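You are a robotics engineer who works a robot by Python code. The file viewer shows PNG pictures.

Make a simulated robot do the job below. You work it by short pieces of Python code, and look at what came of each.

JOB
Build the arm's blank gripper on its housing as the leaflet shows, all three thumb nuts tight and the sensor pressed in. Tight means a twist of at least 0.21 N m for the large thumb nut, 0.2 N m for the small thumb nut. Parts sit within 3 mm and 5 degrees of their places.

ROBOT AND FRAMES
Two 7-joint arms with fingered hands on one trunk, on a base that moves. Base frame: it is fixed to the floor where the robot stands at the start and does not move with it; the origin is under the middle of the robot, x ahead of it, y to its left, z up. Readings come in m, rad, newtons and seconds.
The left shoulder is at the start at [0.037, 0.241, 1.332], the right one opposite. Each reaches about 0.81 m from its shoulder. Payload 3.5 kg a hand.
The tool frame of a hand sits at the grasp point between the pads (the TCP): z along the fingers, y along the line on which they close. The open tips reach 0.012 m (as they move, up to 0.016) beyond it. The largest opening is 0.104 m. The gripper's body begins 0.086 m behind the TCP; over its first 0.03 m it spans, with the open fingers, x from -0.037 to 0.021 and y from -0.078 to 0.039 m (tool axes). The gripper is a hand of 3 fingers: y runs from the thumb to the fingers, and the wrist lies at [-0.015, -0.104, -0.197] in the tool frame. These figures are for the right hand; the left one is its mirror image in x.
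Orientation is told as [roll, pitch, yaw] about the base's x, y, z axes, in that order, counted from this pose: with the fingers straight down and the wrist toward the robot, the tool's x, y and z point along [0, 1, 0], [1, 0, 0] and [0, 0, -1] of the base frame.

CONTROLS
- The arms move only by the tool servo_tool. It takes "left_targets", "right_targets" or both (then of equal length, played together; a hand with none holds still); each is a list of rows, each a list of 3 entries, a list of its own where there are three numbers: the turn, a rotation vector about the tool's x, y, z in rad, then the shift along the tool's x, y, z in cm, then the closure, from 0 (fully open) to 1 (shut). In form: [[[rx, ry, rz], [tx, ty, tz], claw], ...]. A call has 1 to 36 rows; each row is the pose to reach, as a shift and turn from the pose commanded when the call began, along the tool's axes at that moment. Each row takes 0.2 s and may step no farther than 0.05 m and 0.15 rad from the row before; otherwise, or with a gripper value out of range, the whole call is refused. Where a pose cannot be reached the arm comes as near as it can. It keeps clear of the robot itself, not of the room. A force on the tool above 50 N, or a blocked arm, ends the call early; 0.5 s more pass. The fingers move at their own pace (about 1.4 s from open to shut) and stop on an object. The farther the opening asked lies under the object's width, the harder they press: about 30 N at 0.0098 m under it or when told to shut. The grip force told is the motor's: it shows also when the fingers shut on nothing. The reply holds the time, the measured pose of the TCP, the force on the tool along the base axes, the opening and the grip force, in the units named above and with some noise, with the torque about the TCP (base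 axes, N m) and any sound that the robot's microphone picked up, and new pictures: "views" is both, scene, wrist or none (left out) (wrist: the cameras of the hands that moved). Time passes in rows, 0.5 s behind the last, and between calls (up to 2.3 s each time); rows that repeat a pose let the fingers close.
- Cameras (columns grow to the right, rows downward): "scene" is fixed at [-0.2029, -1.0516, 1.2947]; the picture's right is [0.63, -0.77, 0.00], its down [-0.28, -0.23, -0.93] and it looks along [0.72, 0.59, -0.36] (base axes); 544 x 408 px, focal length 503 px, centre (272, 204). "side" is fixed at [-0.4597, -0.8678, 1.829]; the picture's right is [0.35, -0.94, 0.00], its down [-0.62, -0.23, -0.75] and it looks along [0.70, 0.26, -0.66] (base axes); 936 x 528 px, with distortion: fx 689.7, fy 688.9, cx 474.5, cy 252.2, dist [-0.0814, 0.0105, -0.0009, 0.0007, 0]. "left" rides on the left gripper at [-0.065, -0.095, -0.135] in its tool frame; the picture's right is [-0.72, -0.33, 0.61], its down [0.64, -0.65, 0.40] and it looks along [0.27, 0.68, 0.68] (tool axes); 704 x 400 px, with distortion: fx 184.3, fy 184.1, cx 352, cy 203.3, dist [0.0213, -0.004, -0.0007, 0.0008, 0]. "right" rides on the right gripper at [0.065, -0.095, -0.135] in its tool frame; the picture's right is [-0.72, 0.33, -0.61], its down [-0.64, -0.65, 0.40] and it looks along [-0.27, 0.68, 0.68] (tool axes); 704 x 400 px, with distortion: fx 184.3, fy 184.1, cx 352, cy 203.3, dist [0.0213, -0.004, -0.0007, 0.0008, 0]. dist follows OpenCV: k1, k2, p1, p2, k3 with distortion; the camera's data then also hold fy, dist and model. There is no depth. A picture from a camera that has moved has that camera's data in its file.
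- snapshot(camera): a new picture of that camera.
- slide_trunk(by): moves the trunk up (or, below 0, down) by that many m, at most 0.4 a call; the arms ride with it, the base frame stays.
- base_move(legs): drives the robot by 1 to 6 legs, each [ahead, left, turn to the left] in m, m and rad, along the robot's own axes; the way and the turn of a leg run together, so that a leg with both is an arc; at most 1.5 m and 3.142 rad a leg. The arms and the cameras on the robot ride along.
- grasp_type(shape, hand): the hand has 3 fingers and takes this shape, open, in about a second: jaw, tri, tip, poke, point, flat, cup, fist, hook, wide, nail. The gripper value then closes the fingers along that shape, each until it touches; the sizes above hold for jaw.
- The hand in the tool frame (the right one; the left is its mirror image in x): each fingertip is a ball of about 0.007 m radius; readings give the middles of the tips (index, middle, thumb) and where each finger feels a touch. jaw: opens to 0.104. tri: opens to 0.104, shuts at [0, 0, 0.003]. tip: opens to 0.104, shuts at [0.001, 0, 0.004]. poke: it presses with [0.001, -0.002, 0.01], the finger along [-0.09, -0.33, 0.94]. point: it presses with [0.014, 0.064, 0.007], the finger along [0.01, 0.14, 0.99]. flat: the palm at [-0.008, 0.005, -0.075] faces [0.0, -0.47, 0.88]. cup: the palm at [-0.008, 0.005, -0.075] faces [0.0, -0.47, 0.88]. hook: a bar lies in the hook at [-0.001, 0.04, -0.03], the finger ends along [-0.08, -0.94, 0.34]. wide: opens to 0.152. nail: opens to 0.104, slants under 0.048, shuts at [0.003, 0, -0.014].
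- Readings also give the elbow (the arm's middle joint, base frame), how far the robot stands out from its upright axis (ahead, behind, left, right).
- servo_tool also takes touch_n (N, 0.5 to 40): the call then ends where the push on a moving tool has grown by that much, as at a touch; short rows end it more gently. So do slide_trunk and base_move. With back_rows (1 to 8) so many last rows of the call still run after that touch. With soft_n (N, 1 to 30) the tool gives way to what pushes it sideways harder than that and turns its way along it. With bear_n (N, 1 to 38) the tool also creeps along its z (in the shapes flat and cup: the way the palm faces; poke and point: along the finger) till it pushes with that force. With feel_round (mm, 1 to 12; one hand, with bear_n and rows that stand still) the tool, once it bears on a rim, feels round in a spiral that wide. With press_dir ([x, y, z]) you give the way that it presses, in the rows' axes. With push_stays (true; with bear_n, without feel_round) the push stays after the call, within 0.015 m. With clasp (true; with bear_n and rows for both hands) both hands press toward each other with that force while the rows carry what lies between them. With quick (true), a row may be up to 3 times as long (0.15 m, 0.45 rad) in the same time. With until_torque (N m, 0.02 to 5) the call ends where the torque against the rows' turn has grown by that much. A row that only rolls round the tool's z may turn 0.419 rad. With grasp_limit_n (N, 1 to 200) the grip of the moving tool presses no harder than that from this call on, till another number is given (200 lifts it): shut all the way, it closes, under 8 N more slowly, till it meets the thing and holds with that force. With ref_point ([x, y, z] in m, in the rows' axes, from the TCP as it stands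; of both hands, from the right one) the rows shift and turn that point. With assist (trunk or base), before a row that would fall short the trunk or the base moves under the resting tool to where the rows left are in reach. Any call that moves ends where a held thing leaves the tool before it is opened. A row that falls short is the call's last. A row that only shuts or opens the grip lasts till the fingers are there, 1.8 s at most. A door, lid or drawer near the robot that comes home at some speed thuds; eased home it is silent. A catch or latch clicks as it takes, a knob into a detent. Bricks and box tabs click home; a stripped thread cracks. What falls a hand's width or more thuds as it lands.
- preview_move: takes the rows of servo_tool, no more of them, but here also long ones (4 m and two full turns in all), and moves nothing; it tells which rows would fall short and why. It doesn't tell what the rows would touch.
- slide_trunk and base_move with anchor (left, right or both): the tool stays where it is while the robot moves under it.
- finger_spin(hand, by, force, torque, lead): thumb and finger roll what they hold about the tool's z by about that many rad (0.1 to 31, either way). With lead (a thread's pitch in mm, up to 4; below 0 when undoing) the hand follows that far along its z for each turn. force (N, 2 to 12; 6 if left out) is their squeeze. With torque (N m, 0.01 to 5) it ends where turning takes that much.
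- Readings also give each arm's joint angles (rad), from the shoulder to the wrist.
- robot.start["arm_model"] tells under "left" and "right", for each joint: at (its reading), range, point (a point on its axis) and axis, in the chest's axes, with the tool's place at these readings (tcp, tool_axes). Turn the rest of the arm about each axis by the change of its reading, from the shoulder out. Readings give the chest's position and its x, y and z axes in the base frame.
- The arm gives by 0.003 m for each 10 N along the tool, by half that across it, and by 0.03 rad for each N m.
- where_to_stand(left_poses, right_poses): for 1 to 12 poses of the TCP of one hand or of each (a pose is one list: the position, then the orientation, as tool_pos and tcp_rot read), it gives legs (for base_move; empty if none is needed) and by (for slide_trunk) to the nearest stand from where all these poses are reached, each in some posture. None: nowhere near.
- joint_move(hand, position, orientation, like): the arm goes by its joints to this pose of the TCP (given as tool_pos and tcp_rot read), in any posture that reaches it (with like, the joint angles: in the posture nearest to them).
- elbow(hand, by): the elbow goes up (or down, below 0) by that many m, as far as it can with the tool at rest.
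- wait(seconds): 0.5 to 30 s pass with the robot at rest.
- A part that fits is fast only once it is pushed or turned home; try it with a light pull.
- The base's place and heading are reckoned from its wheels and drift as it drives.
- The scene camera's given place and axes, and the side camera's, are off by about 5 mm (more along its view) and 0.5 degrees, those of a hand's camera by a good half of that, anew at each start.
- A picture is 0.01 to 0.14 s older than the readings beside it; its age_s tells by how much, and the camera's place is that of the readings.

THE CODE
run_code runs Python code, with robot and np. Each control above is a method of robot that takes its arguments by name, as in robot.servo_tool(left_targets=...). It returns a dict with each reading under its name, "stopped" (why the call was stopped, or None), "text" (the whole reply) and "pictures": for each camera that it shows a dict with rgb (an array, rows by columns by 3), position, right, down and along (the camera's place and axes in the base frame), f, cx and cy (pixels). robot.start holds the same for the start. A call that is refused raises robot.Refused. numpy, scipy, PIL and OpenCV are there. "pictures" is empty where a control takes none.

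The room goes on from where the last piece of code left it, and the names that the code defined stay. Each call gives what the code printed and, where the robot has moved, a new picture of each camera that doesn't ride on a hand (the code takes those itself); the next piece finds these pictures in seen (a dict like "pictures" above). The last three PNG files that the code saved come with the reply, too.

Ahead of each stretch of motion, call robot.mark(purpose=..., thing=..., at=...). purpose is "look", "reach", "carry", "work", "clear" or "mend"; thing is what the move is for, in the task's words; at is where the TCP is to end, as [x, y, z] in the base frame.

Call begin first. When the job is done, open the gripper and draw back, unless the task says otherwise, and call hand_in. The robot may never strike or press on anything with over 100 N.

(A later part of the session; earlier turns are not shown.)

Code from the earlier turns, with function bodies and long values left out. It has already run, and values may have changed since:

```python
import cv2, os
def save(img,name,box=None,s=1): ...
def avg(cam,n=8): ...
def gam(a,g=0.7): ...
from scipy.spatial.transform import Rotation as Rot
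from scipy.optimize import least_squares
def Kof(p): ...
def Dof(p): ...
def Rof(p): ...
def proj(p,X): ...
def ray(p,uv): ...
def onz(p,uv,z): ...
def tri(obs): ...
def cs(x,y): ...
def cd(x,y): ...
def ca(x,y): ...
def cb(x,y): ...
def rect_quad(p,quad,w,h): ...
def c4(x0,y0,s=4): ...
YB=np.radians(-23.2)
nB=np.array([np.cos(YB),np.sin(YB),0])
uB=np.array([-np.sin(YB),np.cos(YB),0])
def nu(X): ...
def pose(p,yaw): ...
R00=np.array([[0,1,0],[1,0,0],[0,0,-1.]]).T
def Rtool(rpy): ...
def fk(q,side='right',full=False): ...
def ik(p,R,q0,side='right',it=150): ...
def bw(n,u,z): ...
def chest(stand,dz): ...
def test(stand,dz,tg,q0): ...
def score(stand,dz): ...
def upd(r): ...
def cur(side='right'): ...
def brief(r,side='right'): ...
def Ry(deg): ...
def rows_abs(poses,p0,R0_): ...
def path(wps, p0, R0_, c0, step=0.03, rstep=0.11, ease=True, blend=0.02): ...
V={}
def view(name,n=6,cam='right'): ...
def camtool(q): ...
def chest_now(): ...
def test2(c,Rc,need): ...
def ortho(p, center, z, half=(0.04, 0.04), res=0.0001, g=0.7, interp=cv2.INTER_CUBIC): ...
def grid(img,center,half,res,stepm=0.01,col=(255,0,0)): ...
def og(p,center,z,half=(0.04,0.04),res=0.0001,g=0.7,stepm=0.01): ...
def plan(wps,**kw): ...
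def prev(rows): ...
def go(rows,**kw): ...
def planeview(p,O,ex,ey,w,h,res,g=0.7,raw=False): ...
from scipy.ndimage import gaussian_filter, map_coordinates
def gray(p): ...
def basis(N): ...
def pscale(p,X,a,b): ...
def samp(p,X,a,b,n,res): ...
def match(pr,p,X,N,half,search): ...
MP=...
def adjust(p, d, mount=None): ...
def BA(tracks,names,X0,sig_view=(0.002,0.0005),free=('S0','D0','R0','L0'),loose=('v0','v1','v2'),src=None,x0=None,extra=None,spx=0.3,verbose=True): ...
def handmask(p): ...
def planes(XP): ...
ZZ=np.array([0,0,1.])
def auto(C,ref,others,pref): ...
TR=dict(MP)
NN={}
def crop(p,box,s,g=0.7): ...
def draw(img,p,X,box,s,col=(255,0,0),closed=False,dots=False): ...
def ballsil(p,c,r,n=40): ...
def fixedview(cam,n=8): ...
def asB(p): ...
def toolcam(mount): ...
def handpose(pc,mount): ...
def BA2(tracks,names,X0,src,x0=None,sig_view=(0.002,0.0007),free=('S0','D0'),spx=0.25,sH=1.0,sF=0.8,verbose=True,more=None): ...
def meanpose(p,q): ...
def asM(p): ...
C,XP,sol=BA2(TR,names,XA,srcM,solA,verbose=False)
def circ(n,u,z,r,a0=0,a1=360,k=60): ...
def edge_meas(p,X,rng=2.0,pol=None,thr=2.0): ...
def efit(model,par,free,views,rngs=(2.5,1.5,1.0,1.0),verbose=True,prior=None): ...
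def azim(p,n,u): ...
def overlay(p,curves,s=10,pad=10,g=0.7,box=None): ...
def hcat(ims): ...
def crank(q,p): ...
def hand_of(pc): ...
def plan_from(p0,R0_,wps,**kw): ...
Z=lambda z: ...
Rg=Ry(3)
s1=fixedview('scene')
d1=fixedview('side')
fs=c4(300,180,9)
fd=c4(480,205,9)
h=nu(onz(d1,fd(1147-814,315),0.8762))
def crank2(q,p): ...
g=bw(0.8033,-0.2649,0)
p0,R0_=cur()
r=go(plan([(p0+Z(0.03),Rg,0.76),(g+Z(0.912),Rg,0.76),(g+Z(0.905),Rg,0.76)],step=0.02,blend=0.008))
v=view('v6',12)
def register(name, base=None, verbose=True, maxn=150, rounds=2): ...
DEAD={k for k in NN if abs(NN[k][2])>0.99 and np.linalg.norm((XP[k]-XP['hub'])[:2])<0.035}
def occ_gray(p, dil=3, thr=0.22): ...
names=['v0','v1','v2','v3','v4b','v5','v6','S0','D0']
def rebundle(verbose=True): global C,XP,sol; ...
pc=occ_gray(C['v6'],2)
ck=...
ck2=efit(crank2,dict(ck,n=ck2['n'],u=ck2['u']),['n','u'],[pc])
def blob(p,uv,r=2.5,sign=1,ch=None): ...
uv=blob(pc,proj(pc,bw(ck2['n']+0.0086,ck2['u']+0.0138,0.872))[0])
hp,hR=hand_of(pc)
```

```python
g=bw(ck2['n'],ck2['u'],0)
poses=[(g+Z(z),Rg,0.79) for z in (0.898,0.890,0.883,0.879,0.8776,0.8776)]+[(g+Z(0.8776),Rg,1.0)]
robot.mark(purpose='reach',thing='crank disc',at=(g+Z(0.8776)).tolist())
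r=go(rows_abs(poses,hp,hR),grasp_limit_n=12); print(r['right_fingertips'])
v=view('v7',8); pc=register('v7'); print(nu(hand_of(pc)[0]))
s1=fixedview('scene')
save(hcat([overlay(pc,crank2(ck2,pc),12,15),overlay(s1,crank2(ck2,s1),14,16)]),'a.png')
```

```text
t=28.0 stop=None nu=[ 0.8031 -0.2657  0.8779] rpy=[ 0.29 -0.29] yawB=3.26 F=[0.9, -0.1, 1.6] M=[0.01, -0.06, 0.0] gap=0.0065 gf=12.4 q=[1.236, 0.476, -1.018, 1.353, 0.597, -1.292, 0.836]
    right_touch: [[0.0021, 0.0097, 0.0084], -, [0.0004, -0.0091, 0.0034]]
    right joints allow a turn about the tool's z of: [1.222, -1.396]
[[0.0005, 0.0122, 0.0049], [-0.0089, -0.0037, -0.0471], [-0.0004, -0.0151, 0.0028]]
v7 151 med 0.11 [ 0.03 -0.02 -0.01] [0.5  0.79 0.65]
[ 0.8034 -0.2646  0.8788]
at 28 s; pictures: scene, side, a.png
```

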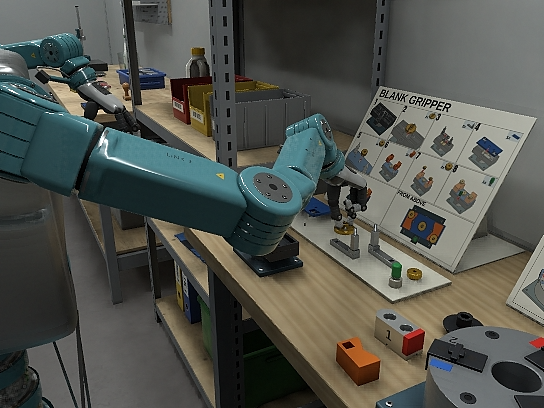

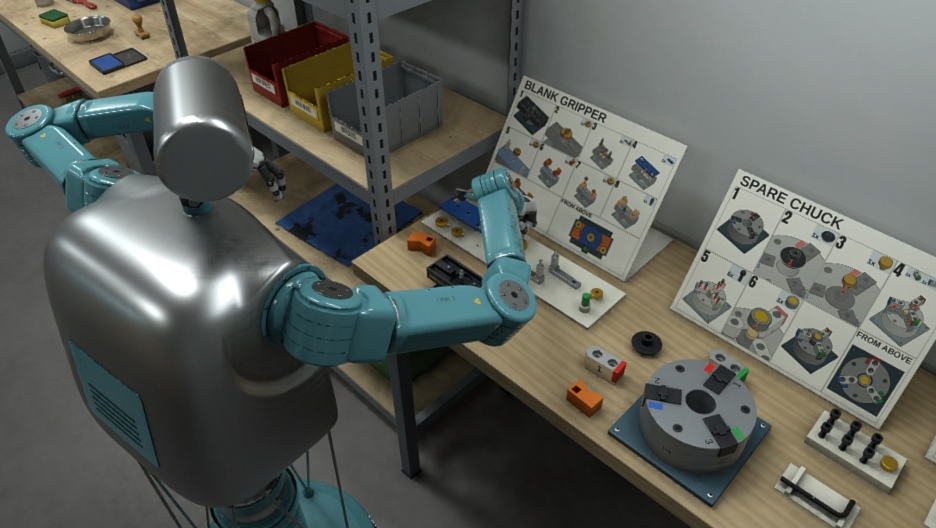

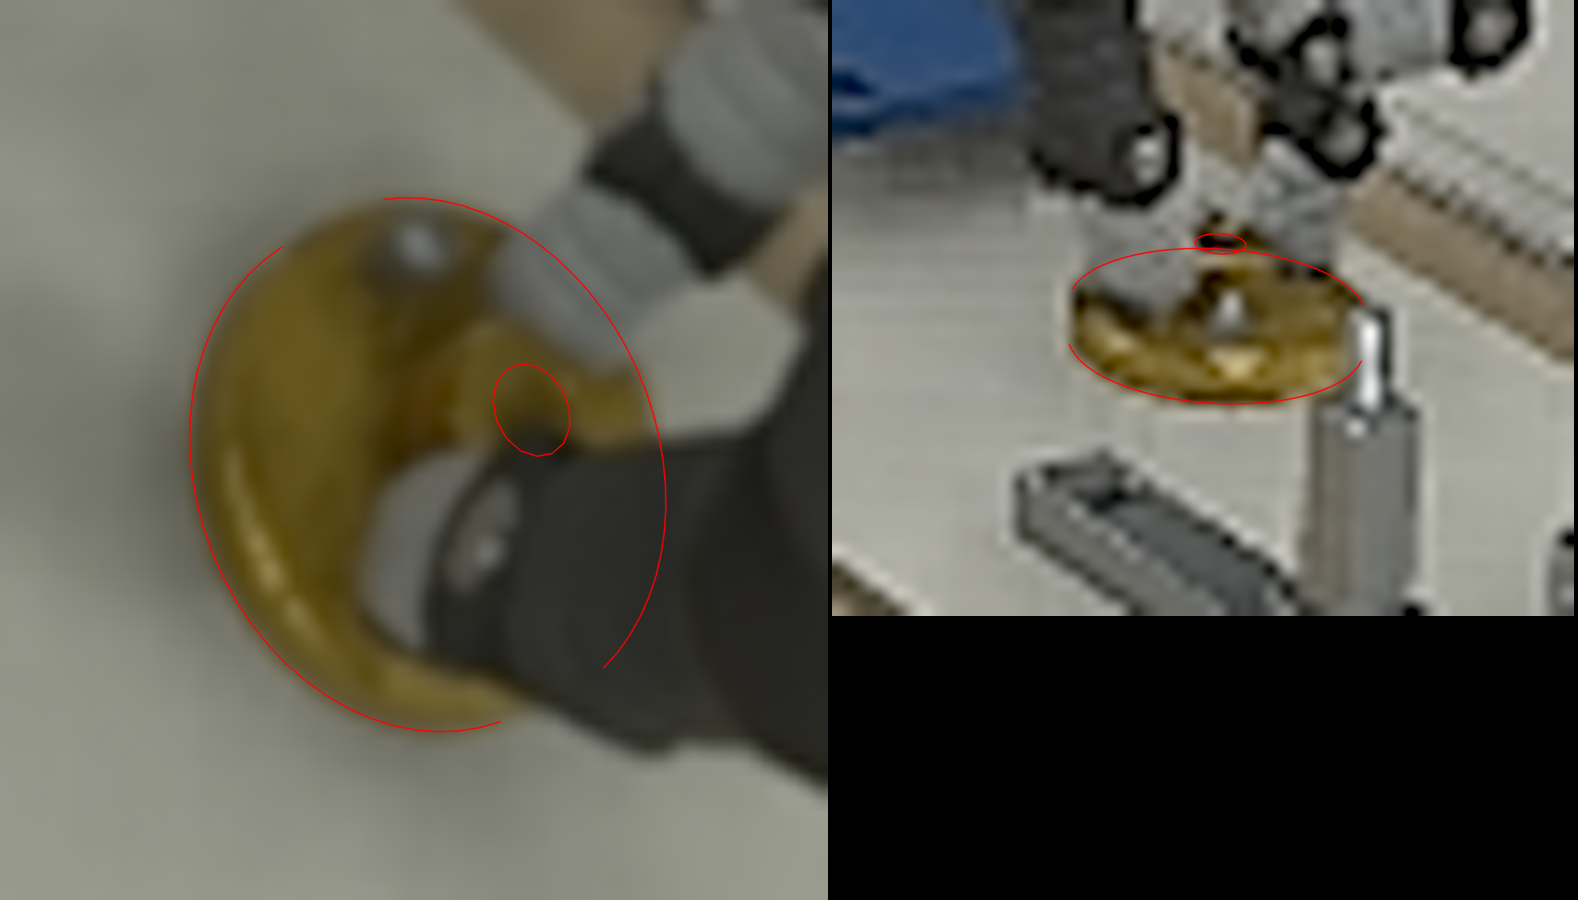

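```python
p0,R0_=cur()
robot.mark(purpose='carry',thing='crank disc',at=(p0+Z(0.03)).tolist())
r=go(rows_abs([(p0+Z(z),R0_,1.0) for z in (0.004,0.012,0.022,0.03)],p0,R0_)); print(r['right_fingertips'])
v=view('v8',10); pc=register('v8'); hp,hR=hand_of(pc); print(nu(hp))
s1=fixedview('scene'); ck3=dict(ck2); dz=hp[2]-0.8788
for k in ('zh','zd','zb'): ck3[k]+=dz
save(hcat([overlay(pc,crank2(ck3,pc),12,15),overlay(s1,crank2(ck3,s1),14,16)]),'a.png')
```

```text
t=29.3 stop=None nu=[ 0.8023 -0.2641  0.9063] rpy=[ 0.29 -0.17] yawB=3.26 F=[-0.7, -0.2, -1.1] M=[0.01, 0.01, 0.02] gap=0.0079 gf=11.9 q=[1.278, 0.476, -0.997, 1.377, 0.623, -1.354, 0.822]
    right_touch: [[0.0016, 0.0069, 0.004], -, [0.0002, -0.0082, 0.0021]]
    right joints allow a turn about the tool's z of: [1.222, -1.396]
[[0.0019, 0.011, 0.0038], [-0.0093, -0.003, -0.0584], [0.0002, -0.0131, 0.0034]]
v8 194 med 0.07 [-0.   -0.1  -0.04] [0.6  0.54 0.25]
[ 0.8032 -0.2638  0.9069]
at 29 s; pictures: scene, side, a.png
```

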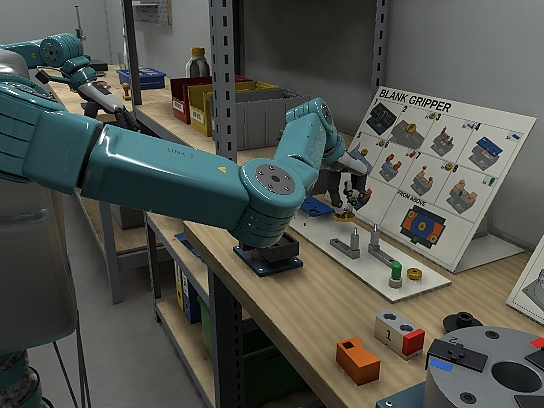

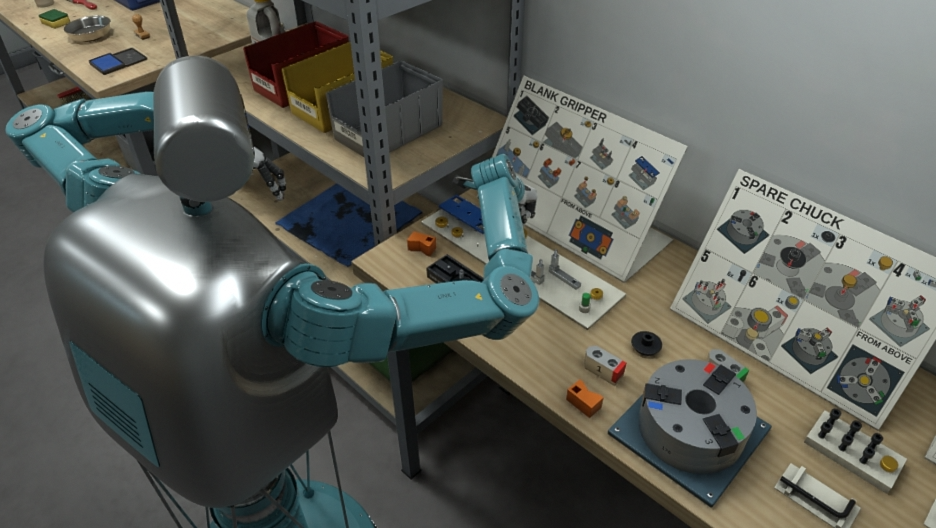

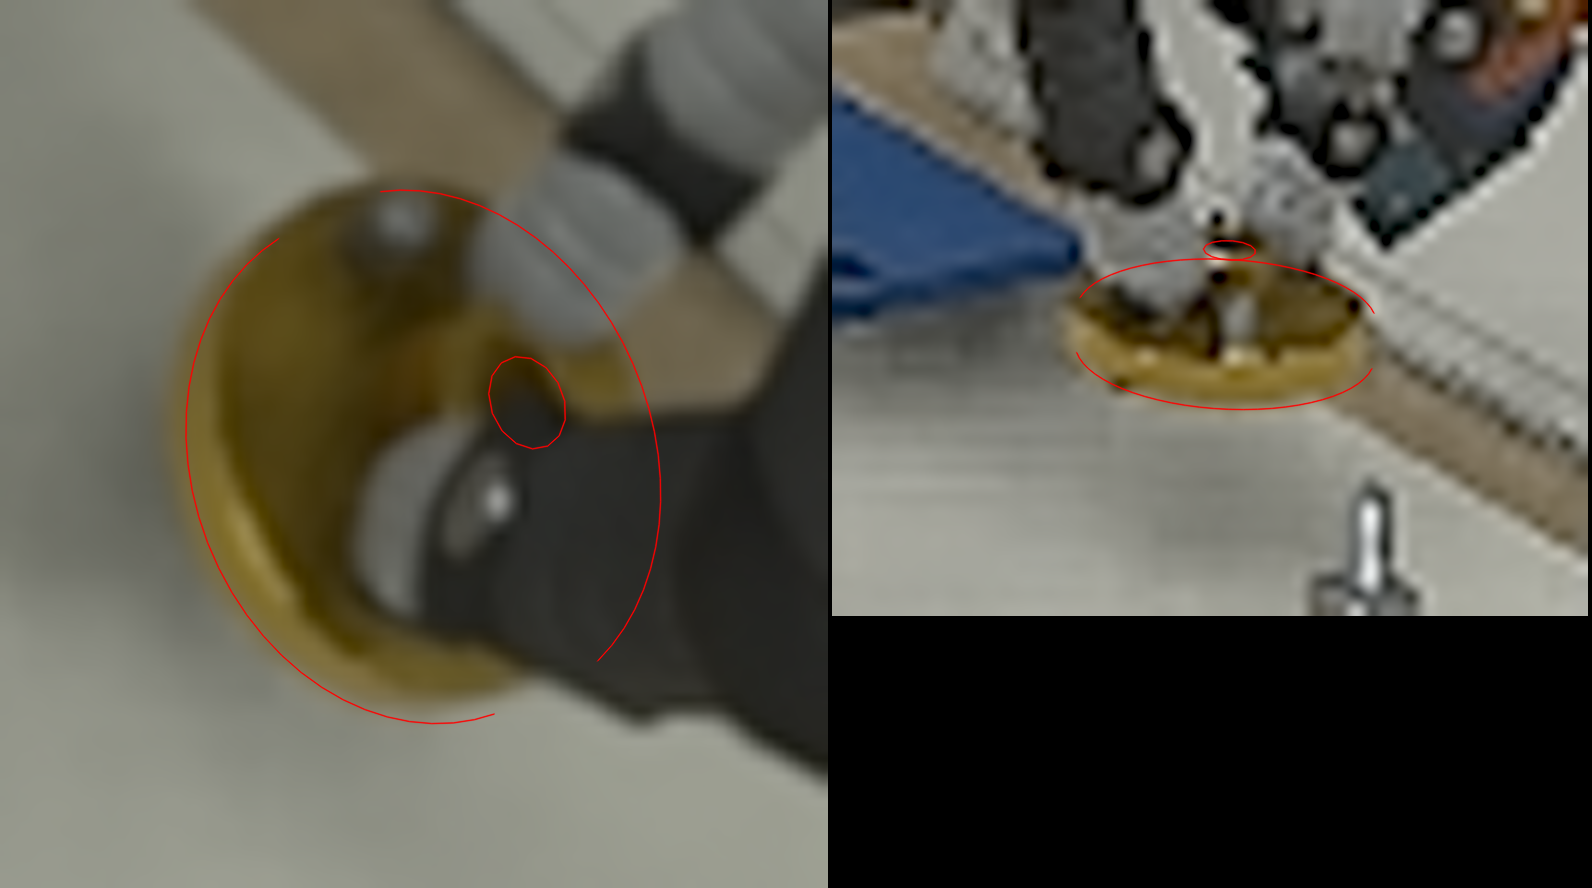

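```python
BB=np.stack([nB,uB,ZZ],1)
def Tp(q):  # part frame -> world ; a: yaw, an: tilt about n, au: tilt about u (deg)
    return bw(q['n'],q['u'],q['z']),BB@Rot.from_rotvec(np.radians([q.get('an',0),q.get('au',0),0])).as_matrix()@Rot.from_euler('z',q.get('a',0),degrees=True).as_matrix()
def lcirc(x,y,z,r,a0=0,a1=360,k=40):
    t=np.radians(np.linspace(a0,a1,k)); return np.stack([x+r*np.cos(t),y+r*np.sin(t),z+0*t],1)
def lseg(a,b,k=None,m=0.12):
    a=np.array(a,float);b=np.array(b,float); k=k or 12; return a+np.linspace(m,1-m,k)[:,None]*(b-a)
def laz(q,p):
    o,R=Tp(q); d=R.T@(p['position']-o); return np.degrees(np.arctan2(d[1],d[0]))
def W_(q,cs_):
    o,R=Tp(q); return [c@R.T+o for c in cs_]
def crank6(q,p):  # origin: middle of disc top
    a=laz(q,p); return W_(q,[lcirc(0,0,0,q['Rd'],a+92,a+268,40),lcirc(0,0,-q['th'],q['Rd'],a-88,a+88,40)])
def yel(p):
    q={k:v for k,v in p.items() if k not in ('spl','g')}; a=p['rgbf']; y=(a[...,0]+a[...,1])/2-a[...,2]; y=255*y/((a[...,0]+a[...,1])/2+12)*0.6
    q['rgbf']=np.repeat(y[...,None],3,2); return q
pc=occ_gray(C['v8'],2)
occ=np.zeros(s1['rgb'].shape[:2],np.uint8)
for k in (0,2): cv2.fillPoly(occ,[proj(s1,ballsil(s1,hp+hR@pc['tips'][k],0.012)).round().astype(np.int32)],1)
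cv2.fillPoly(occ,[proj(s1,ballsil(s1,hp+Z(-0.004),0.012)).round().astype(np.int32)],1); s1['occ']=occ
k0=efit(crank6,dict(n=ck['n'],u=ck['u'],z=ck['zd'],Rd=0.0215,th=0.0055),['Rd','th'],[yel(adjust(asM(V['v4']),sol['v4b'],sol['mount'])),yel(C['v3'])])
k6=efit(crank6,dict(k0,n=0.8025,u=-0.263,z=ck3['zd'],an=0,au=0),['n','u','z','an','au'],[yel(pc),yel(s1)])
save(hcat([overlay(pc,crank6(k6,pc),12,10),overlay(s1,crank6(k6,s1),16,10)]),'a.png')
o,R=Tp(k6); print('in tool',hR.T@(o-hp),hR.T@R[:,2])
save(hcat([og(C[n],(0.612,-0.286),0.912,(0.055,0.075),0.0002,g=0.55) for n in ('v3','v0')]),'b.png')
```

```text
{'Rd': 21.51, 'th': 4.89} n 146 med 0.197
{'n': 803.98, 'u': -263.45, 'z': 891.48, 'an': -4.2, 'au': -1.77} n 91 med 0.166
in tool [0.0003 0.0007 0.0154] [ 0.0799 -0.0214 -0.9966]
at 29 s; pictures: a.png, b.png
```

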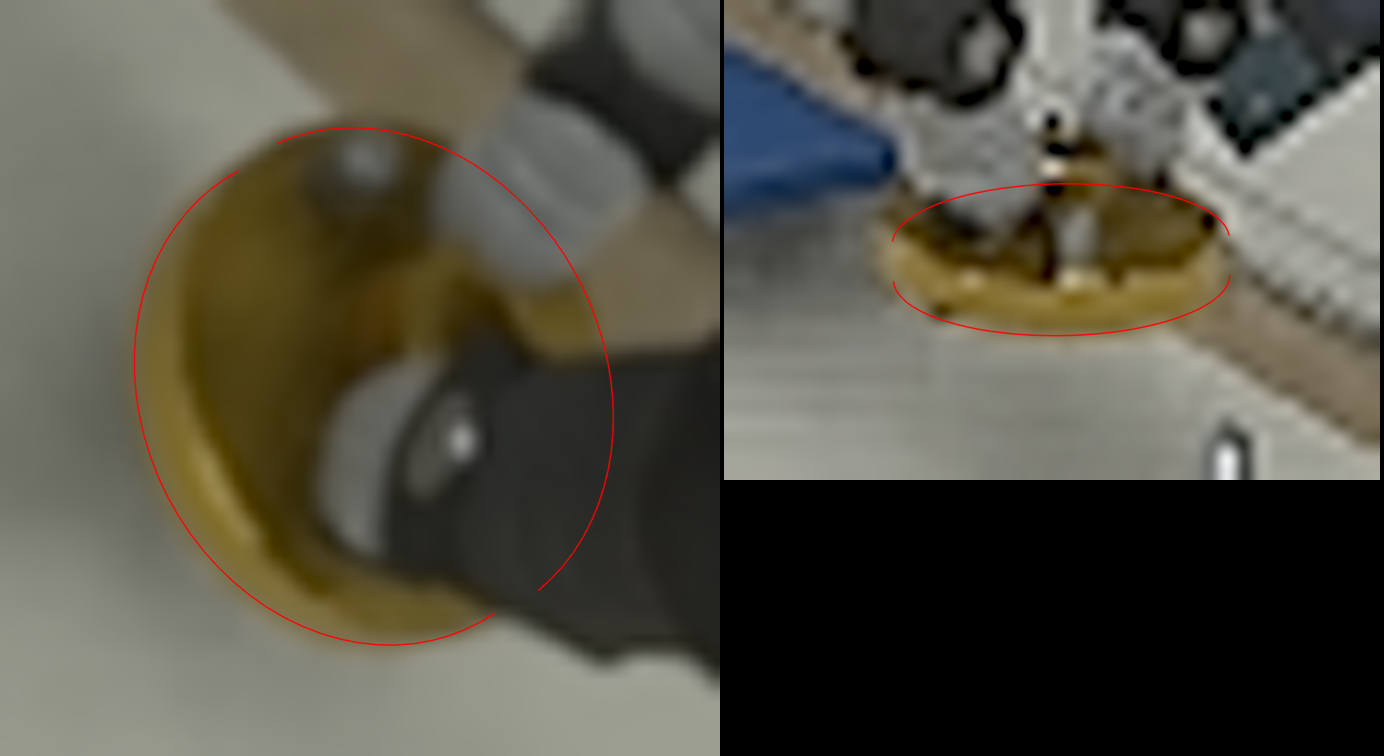

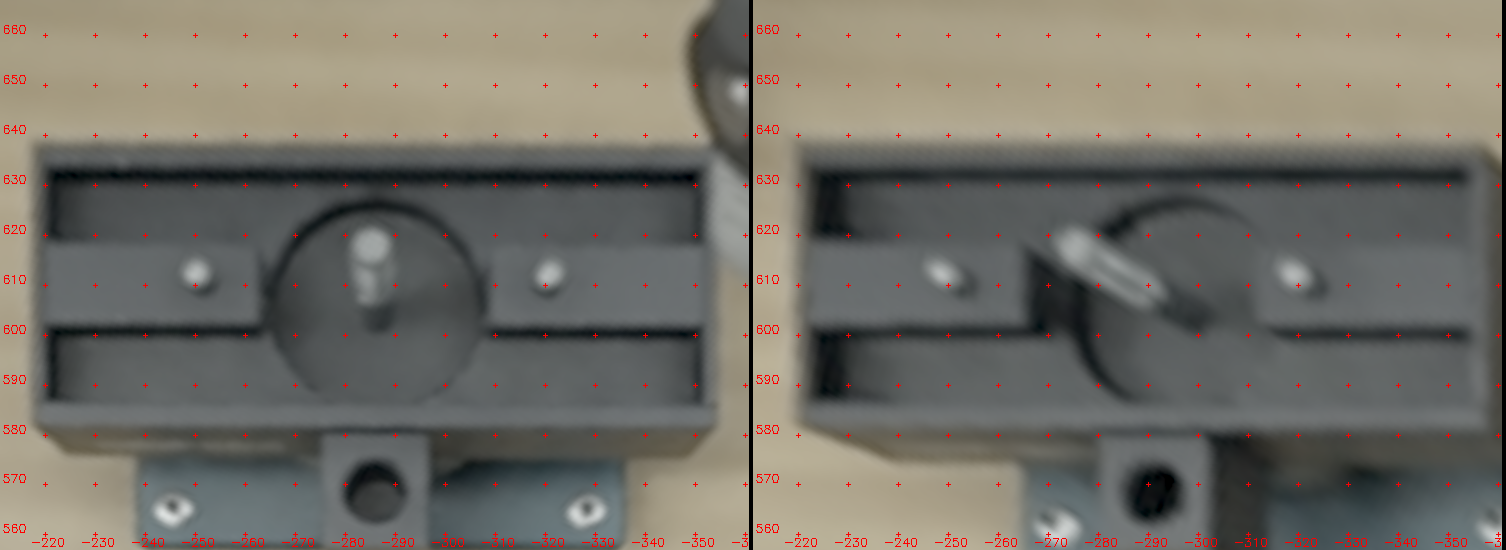

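```python
def crank6b(q,p):
    a=laz(q,p); return W_(q,[lcirc(0,0,0,q['Rd'],a+92,a+268,40),lcirc(0,0,-q['th'],q['Rd'],a-88,a+88,40),lcirc(0,0,0,q['Rd']-0.0003,a-70,a+70,30)])
k6b=efit(crank6b,dict(k6,Rd=0.0217,th=0.0055),['n','u','z','an','au','th'],[pc,s1],rngs=(1.2,1,1,1))
o,R=Tp(k6b); print('in tool',hR.T@(o-hp),hR.T@R[:,2])
save(hcat([overlay(pc,crank6b(k6b,pc),12,10),overlay(s1,crank6b(k6b,s1),16,10)]),'a.png')
def house(q,p):
    o,R=Tp(q); c=R.T@(p['position']-o); Wd,L,wi,li,rw=q['W'],q['L'],q['wi'],q['li'],q['rw']; cs_=[]
    cs_.append(lseg((Wd,-L,0),(Wd,L,0),30,0.05)); 
    cs_+= [lseg((-Wd,-L,0),(-Wd,-0.014,0),14),lseg((-Wd,0.014,0),(-Wd,L,0),14)]
    for s in (1,-1): cs_.append(lseg((-Wd,s*L,0),(Wd,s*L,0),16))
    cs_+=[lseg((wi,-li,0),(wi,li,0),30,0.05),lseg((-wi,-li,0),(-wi,li,0),30,0.05)]
    for s in (1,-1):
        cs_+=[lseg((-rw,s*0.026,0),(-rw,s*li,0),10),lseg((rw,s*0.045,0),(rw,s*li,0),6)]
        cs_+=[lseg((rw,s*li,0),(wi,s*li,0),5,.2),lseg((-rw,s*li,0),(-wi,s*li,0),5,.2)]
    cs_.append(lcirc(q['sx'],0,q['sz'],q['sr'],k=16))
    return W_(q,cs_)
hq=dict(n=0.6115,u=-0.286,z=0.908,a=0,W=0.028,L=0.069,wi=0.024,li=0.066,rw=0.008,sx=-0.04,sz=-0.005,sr=0.0062)
hviews=[C[n] for n in ('v0','v1','v2','v3','D0','S0')]
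hq=efit(house,hq,list(hq),hviews,rngs=(2,1.5,1,1))
save(hcat([overlay(C[n],house(hq,C[n]),7,8,0.55) for n in ('v3','v0')]),'b.png')
for k in ('stud',):
    t={n:blob(C[n],proj(C[n],XP[k])[0],2.5,1,(1,1,1)) for n in ('v1','v2','v3','v0','D0')}; print(k,nu(tri([(C[n],t[n]) for n in t])[0]),tri([(C[n],t[n]) for n in t])[1])
for s in (1,-1):
    X=bw(0.6115,-0.286+s*0.035,0.9135); t={n:blob(C[n],proj(C[n],X)[0],2.2,1,(1,1,1)) for n in ('v1','v2','v3','v0','D0','S0')}; x,e=tri([(C[n],t[n]) for n in t]); print(nu(x),e)
```

```text
{'n': 802.94, 'u': -263.06, 'z': 894.61, 'an': 0.82, 'au': 0.26, 'th': 6.86} n 136 med 0.171
in tool [ 0.0007 -0.0003  0.0123] [-0.0094  0.009  -0.9999]
{'n': 611.19, 'u': -285.79, 'z': 908.63, 'a': -0.2, 'W': 28.73, 'L': 69.58, 'wi': 24.4, 'li': 67.81, 'rw': 8.05, 'sx': -40.95, 'sz': -4.55, 'sr': 6.58} n 1238 med 0.156
stud [ 0.6134 -0.2855  0.9194] [array([ 0.2, -0.2]), array([-0.6,  0.3]), array([-1.1,  0.1]), array([1.5, 2.3]), array([-0.3, -2. ])]
[ 0.6114 -0.2507  0.9145] [array([-0. ,  0.1]), array([ 0. , -0.1]), array([0.1, 0. ]), array([0.2, 0. ]), array([-0.1,  0. ]), array([-0.2,  0. ])]
[ 0.611  -0.3206  0.9148] [array([0.1, 0. ]), array([ 0. , -0.1]), array([0.2, 0.1]), array([ 0. , -0.1]), array([-0.3,  0. ]), array([0. , 0.1])]
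at 29 s; pictures: a.png, b.png
```

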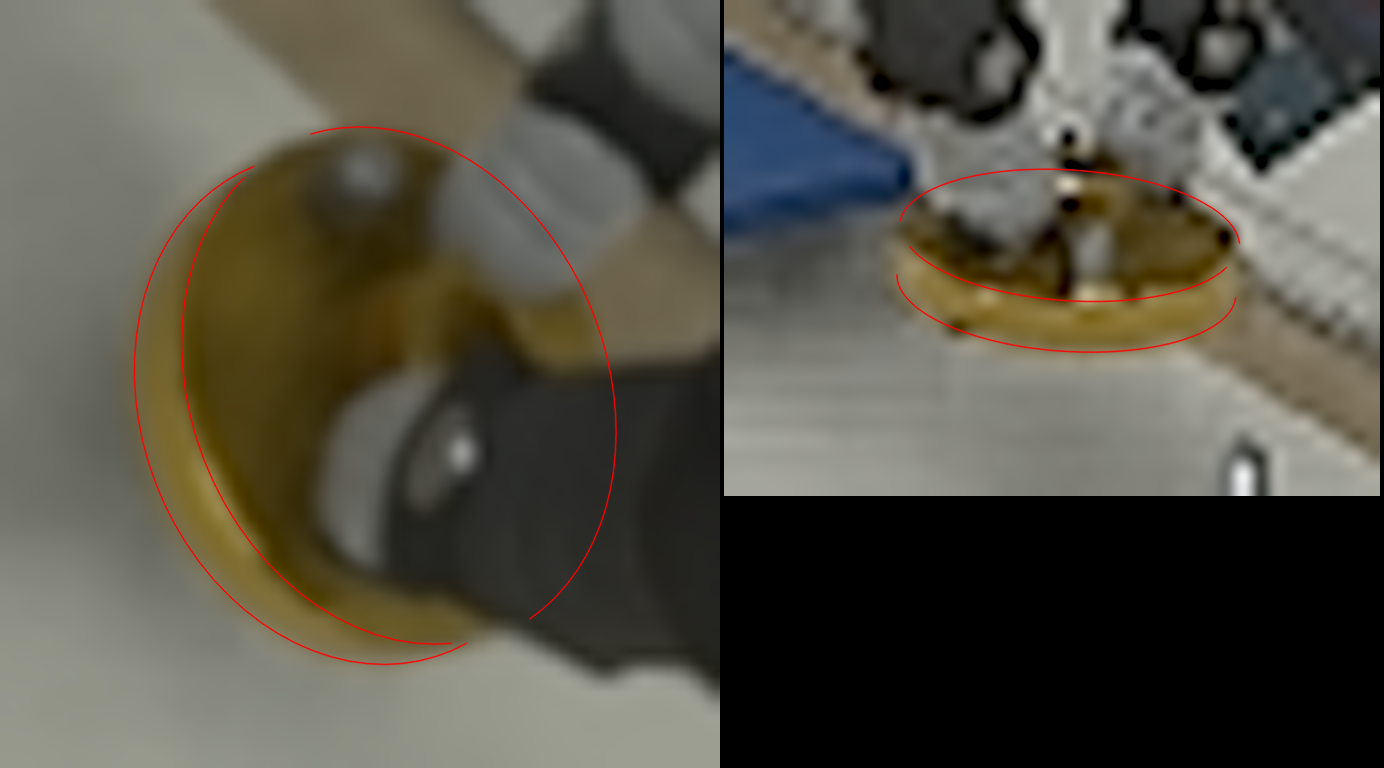

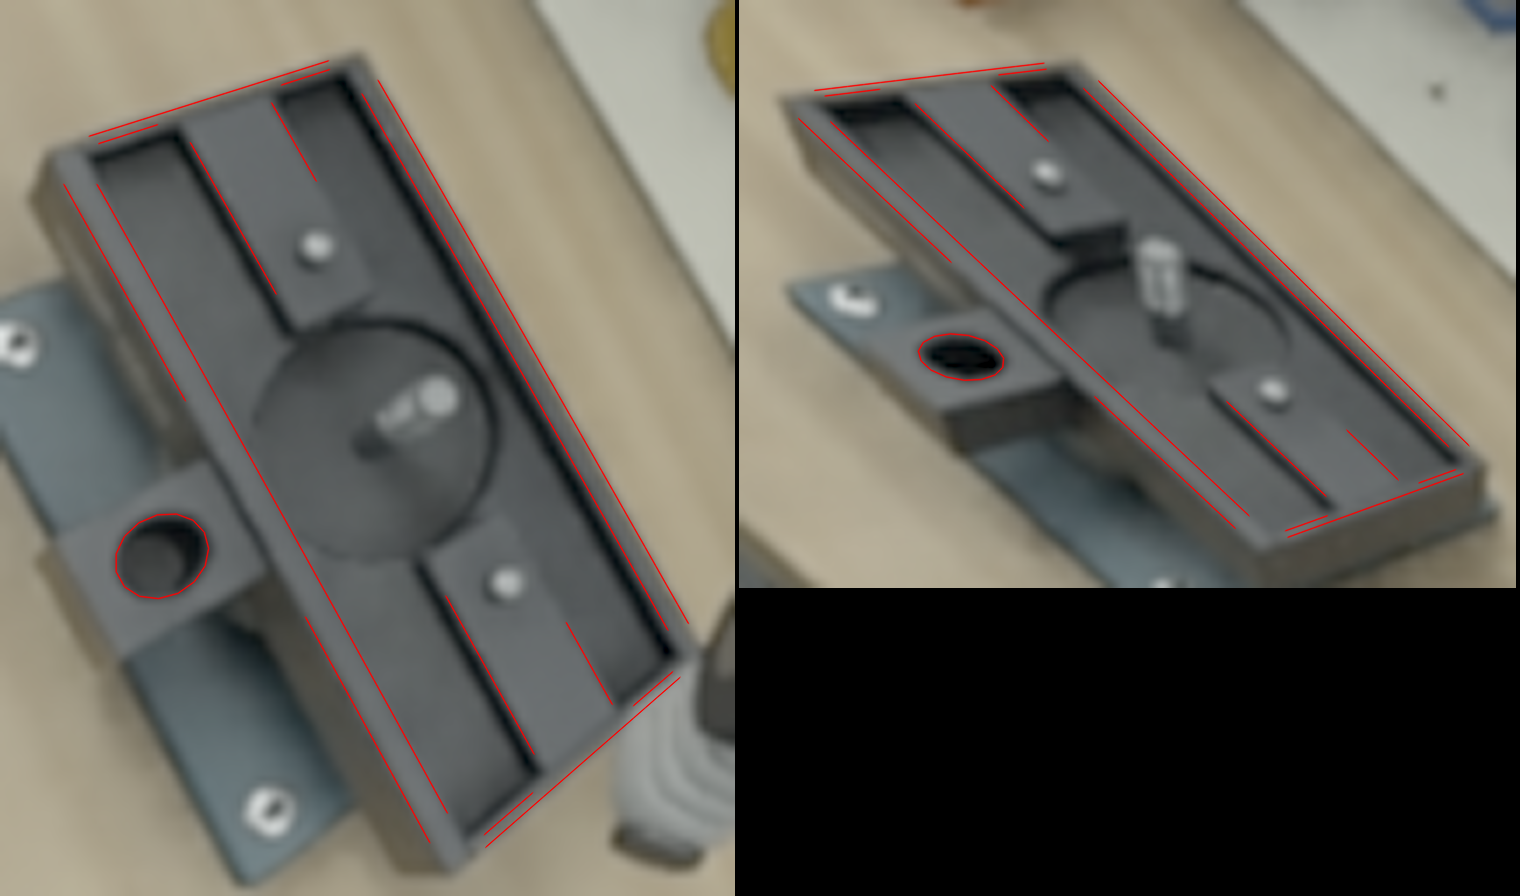

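```python
uv=blob(pc,proj(pc,bw(k6b['n']+0.0086,k6b['u']+0.0138,k6b['z']+0.006))[0])
for z in (0.005,0.006,0.007):
    q=nu(onz(pc,uv,k6b['z']+z)); d=q[:2]-[k6b['n'],k6b['u']]; print(z,np.linalg.norm(d),np.degrees(np.arctan2(d[1],d[0])))
def yawB(R): return np.degrees(Rot.from_matrix(R@R00.T).as_euler('xyz')[2]-YB)
print(yawB(hR))
H0=bw(0.6112,-0.28575,0); HA=-0.3
ypl=yawB(hR)-58.5+HA; Rp=Ry(ypl); off=np.array([0.0007,-0.0003,0])
tgt=H0+Z(0.958)-Rp@off
rows=plan_from(hp,hR,[(bw(0.785,-0.266,0.955),Ry(-2),1),(bw(0.64,-0.283,0.972),Ry(ypl+4),1),(tgt,Rp,1)],step=0.025,rstep=0.1)
t=prev(rows)
if 'every row' in t['text']:
    robot.mark(purpose='carry',thing='crank disc',at=tgt.tolist())
    r=go(rows); print(r['right_fingertips'],nu(np.array(r['right_elbow'])))
    v=view('v9',12); pc=register('v9'); hp,hR=hand_of(pc); print(nu(hp),yawB(hR))
    save(gam(v['rgb']),'a.png',s=2); save(overlay(pc,house(hq,pc),6,10,0.55),'b.png')
```

```text
0.005 0.01656301013620228 59.185652976477336
0.006 0.016435413318320845 62.02208049374388
0.007 0.016348666297500807 64.89572681121466
3.2386138097660426
14 ['every row is in reach']
t=32.5 stop=None nu=[ 0.6112 -0.2865  0.9588] rpy=[ 0.11 -0.29] yawB=-55.41 F=[0.5, 0.6, -1.8] M=[-0.01, 0.04, 0.0] gap=0.0083 gf=12.1 q=[1.847, 0.52, -1.71, 1.993, 1.265, -2.005, 2.531]
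    right_touch: [[0.0002, 0.0073, 0.0039], -, [0.001, -0.0079, 0.0032]]
    right joints allow a turn about the tool's z of: [0.524, -5.236]
[[0.0008, 0.0106, 0.0039], [-0.0087, -0.0034, -0.059], [0.0008, -0.0135, 0.003]] [ 0.5228 -0.4881  1.1847]
v9 53 med 0.4 [ 0.14 -0.08 -0.01] [ 0.09 -0.62 -0.27]
[ 0.6115 -0.2863  0.9585] -55.42287976300227
at 33 s; pictures: scene, side, a.png, b.png
```

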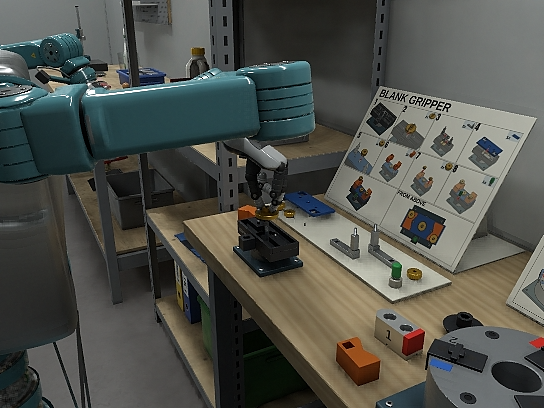

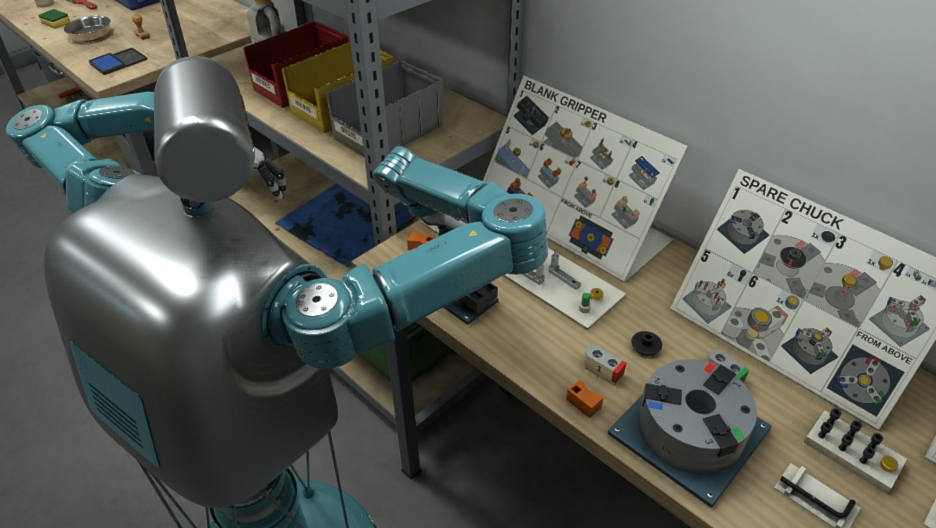

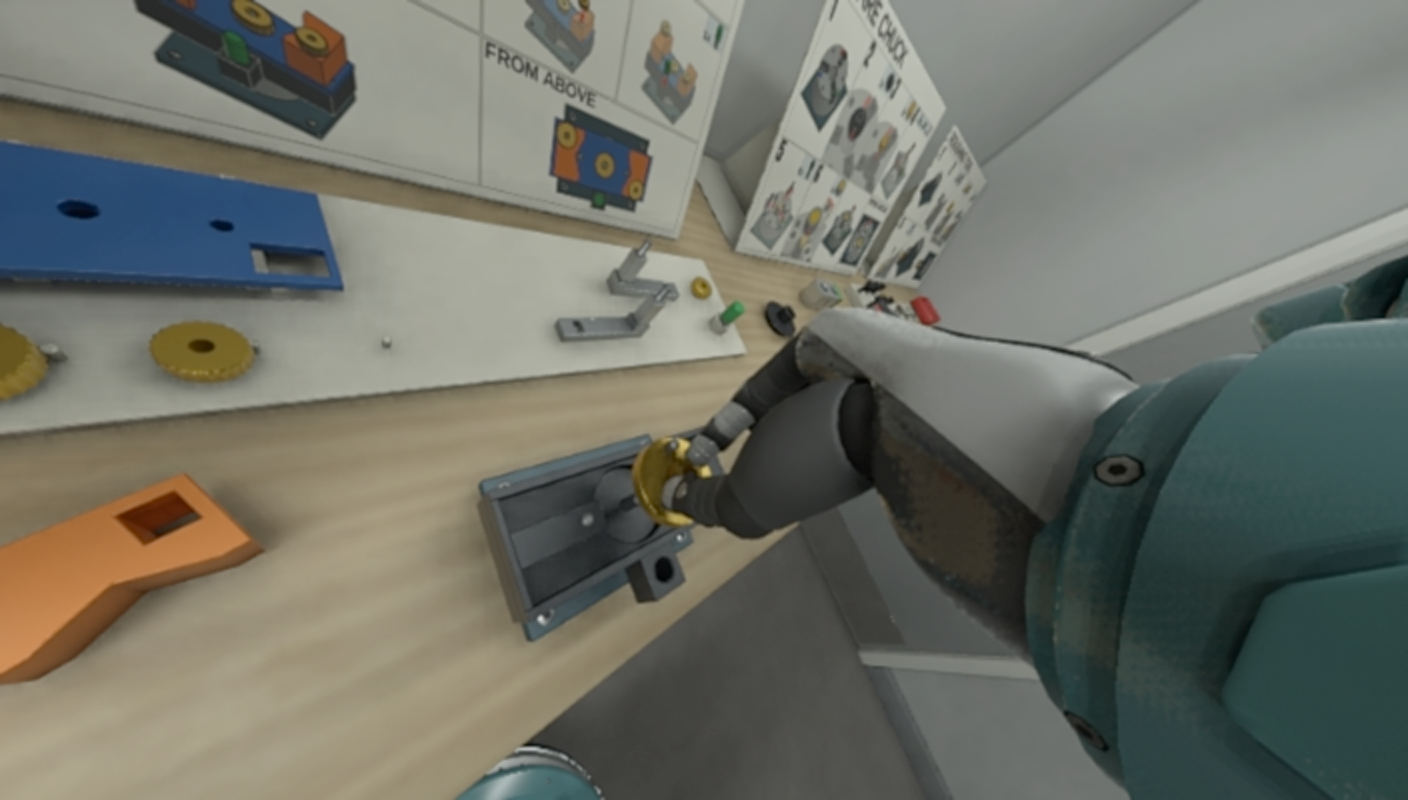

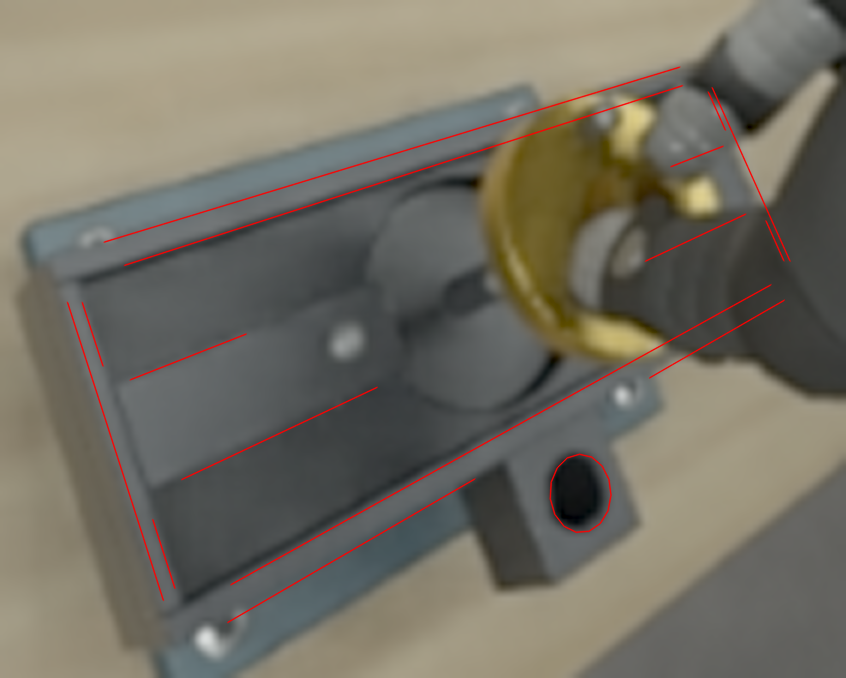

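```python
for s,k in ((1,'dowL'),(-1,'dowR')):
    X=bw(0.6112+0.0002*s,-0.2857+s*0.035,0.9146); XP[k]=X
    TR[k]={n:blob(C[n],proj(C[n],X)[0],2.2,1,(1,1,1)) for n in ('v1','v2','v3','v0','D0','S0')+(('v9',) if s>0 else ())}
TR.pop('stud',None)
names=['v0','v1','v2','v3','v4b','v5','v6','v7','v8','v9','S0','D0']
rebundle(False); register('v9'); rebundle()
pc=C['v9']; hp,hR=hand_of(pc); print(nu(hp),nu(XP['dowL']),nu(XP['dowR']))
pc=occ_gray(pc,1)
s1=fixedview('scene',10)
hq=efit(house,hq,['n','u','z','a'],[C[n] for n in ('v0','v1','v2','v3','D0','S0')],rngs=(1,1))
def house_v9(q,p):
    c=house(q,p); return [c[0][12:],c[2],c[3],c[5][12:],c[6][15:],c[7],c[8],c[-1]]
h9=efit(house_v9,hq,['n','u','z','a'],[pc],rngs=(1.2,1,1))
h9=efit(house_v9,hq,['n','u','a'],[pc],rngs=(1.2,1,1))
o=hp+hR@np.array([0.0007,-0.0003,0.0123]); q=nu(o)
occ=np.zeros(s1['rgb'].shape[:2],np.uint8)
for k in (0,2): cv2.fillPoly(occ,[proj(s1,ballsil(s1,hp+hR@pc['tips'][k],0.011)).round().astype(np.int32)],1)
s1['occ']=occ
k9=efit(crank6b,dict(k6b,n=q[0],u=q[1],z=q[2],an=0,au=0),['n','u','z','an','au'],[pc,s1],rngs=(1.2,1,1,1))
o,R=Tp(k9); print('in tool',hR.T@(o-hp),hR.T@R[:,2])
save(hcat([overlay(pc,crank6b(k9,pc),12,10),overlay(s1,crank6b(k9,s1)+[np.array([Tp(hq)[0]+Z(0.019),Tp(hq)[0]])],14,10)]),'a.png')
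save(overlay(pc,house_v9(h9,pc),9,10,0.55),'b.png')
```

```text
v9 54 med 0.24 [ 0.06 -0.01  0.04] [ 0.07 -0.23 -0.34]
v0 377 med px 0.08 rot deg [-0.04  0.07  0.09] mm [-0.57 -0.78  0.31]
v1 278 med px 0.11 rot deg [-0.06  0.07 -0.04] mm [0.49 0.17 0.03]
v2 350 med px 0.06 rot deg [-0.02  0.02  0.06] mm [0.53 0.34 0.31]
v3 341 med px 0.06 rot deg [ 0.03  0.02 -0.03] mm [ 0.37  0.58 -0.12]
v4b 293 med px 0.08 rot deg [ 0.06 -0.05 -0.  ] mm [-0.33 -0.66 -0.62]
v5 195 med px 0.03 rot deg [-0.    0.01 -0.02] mm [ 0.07 -0.06 -0.2 ]
v6 185 med px 0.03 rot deg [-0.05 -0.05 -0.03] mm [-0.92 -0.23  0.39]
v7 151 med px 0.07 rot deg [ 0.02 -0.02  0.01] mm [0.16 0.46 0.42]
v8 194 med px 0.05 rot deg [-0.01 -0.07 -0.03] mm [0.36 0.3  0.12]
v9 56 med px 0.16 rot deg [0.06 0.01 0.05] mm [ 0.08 -0.27 -0.27]
S0 188 med px 0.08 rot deg [ 0.02  0.44 -0.14] mm [3.04 2.58 1.1 ]
D0 381 med px 0.06 rot deg [-0.01 -0.17  0.35] mm [ 0.61 -4.13  2.08]
mount deg [-0.215 -0.292 -0.02 ] mm [-0.58  3.54 -0.57] sd [0.1  0.09 0.12] [0.59 0.54 0.78] cam in tool [ 0.0626 -0.0965 -0.134 ] prior cost 15.6 hand res [-0.5  0.5  0.5  0.5 -0.2 -0.1 -0.4  0.1 -0.4 -0.4]
[ 0.6114 -0.2862  0.9587] [ 0.6117 -0.25    0.9135] [ 0.611  -0.3205  0.9145]
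{'n': 611.2, 'u': -285.7, 'z': 908.43, 'a': -0.24} n 1230 med 0.159
{'n': 611.87, 'u': -285.14, 'z': 909.76, 'a': 0.01} n 80 med 0.156
{'n': 612.07, 'u': -285.45, 'a': 0.11} n 79 med 0.189
{'n': 612.22, 'u': -285.68, 'z': 946.16, 'an': 0.86, 'au': 0.01} n 116 med 0.23
in tool [ 0.001  -0.      0.0125] [-0.0068  0.0168 -0.9998]
at 33 s; pictures: a.png, b.png
```

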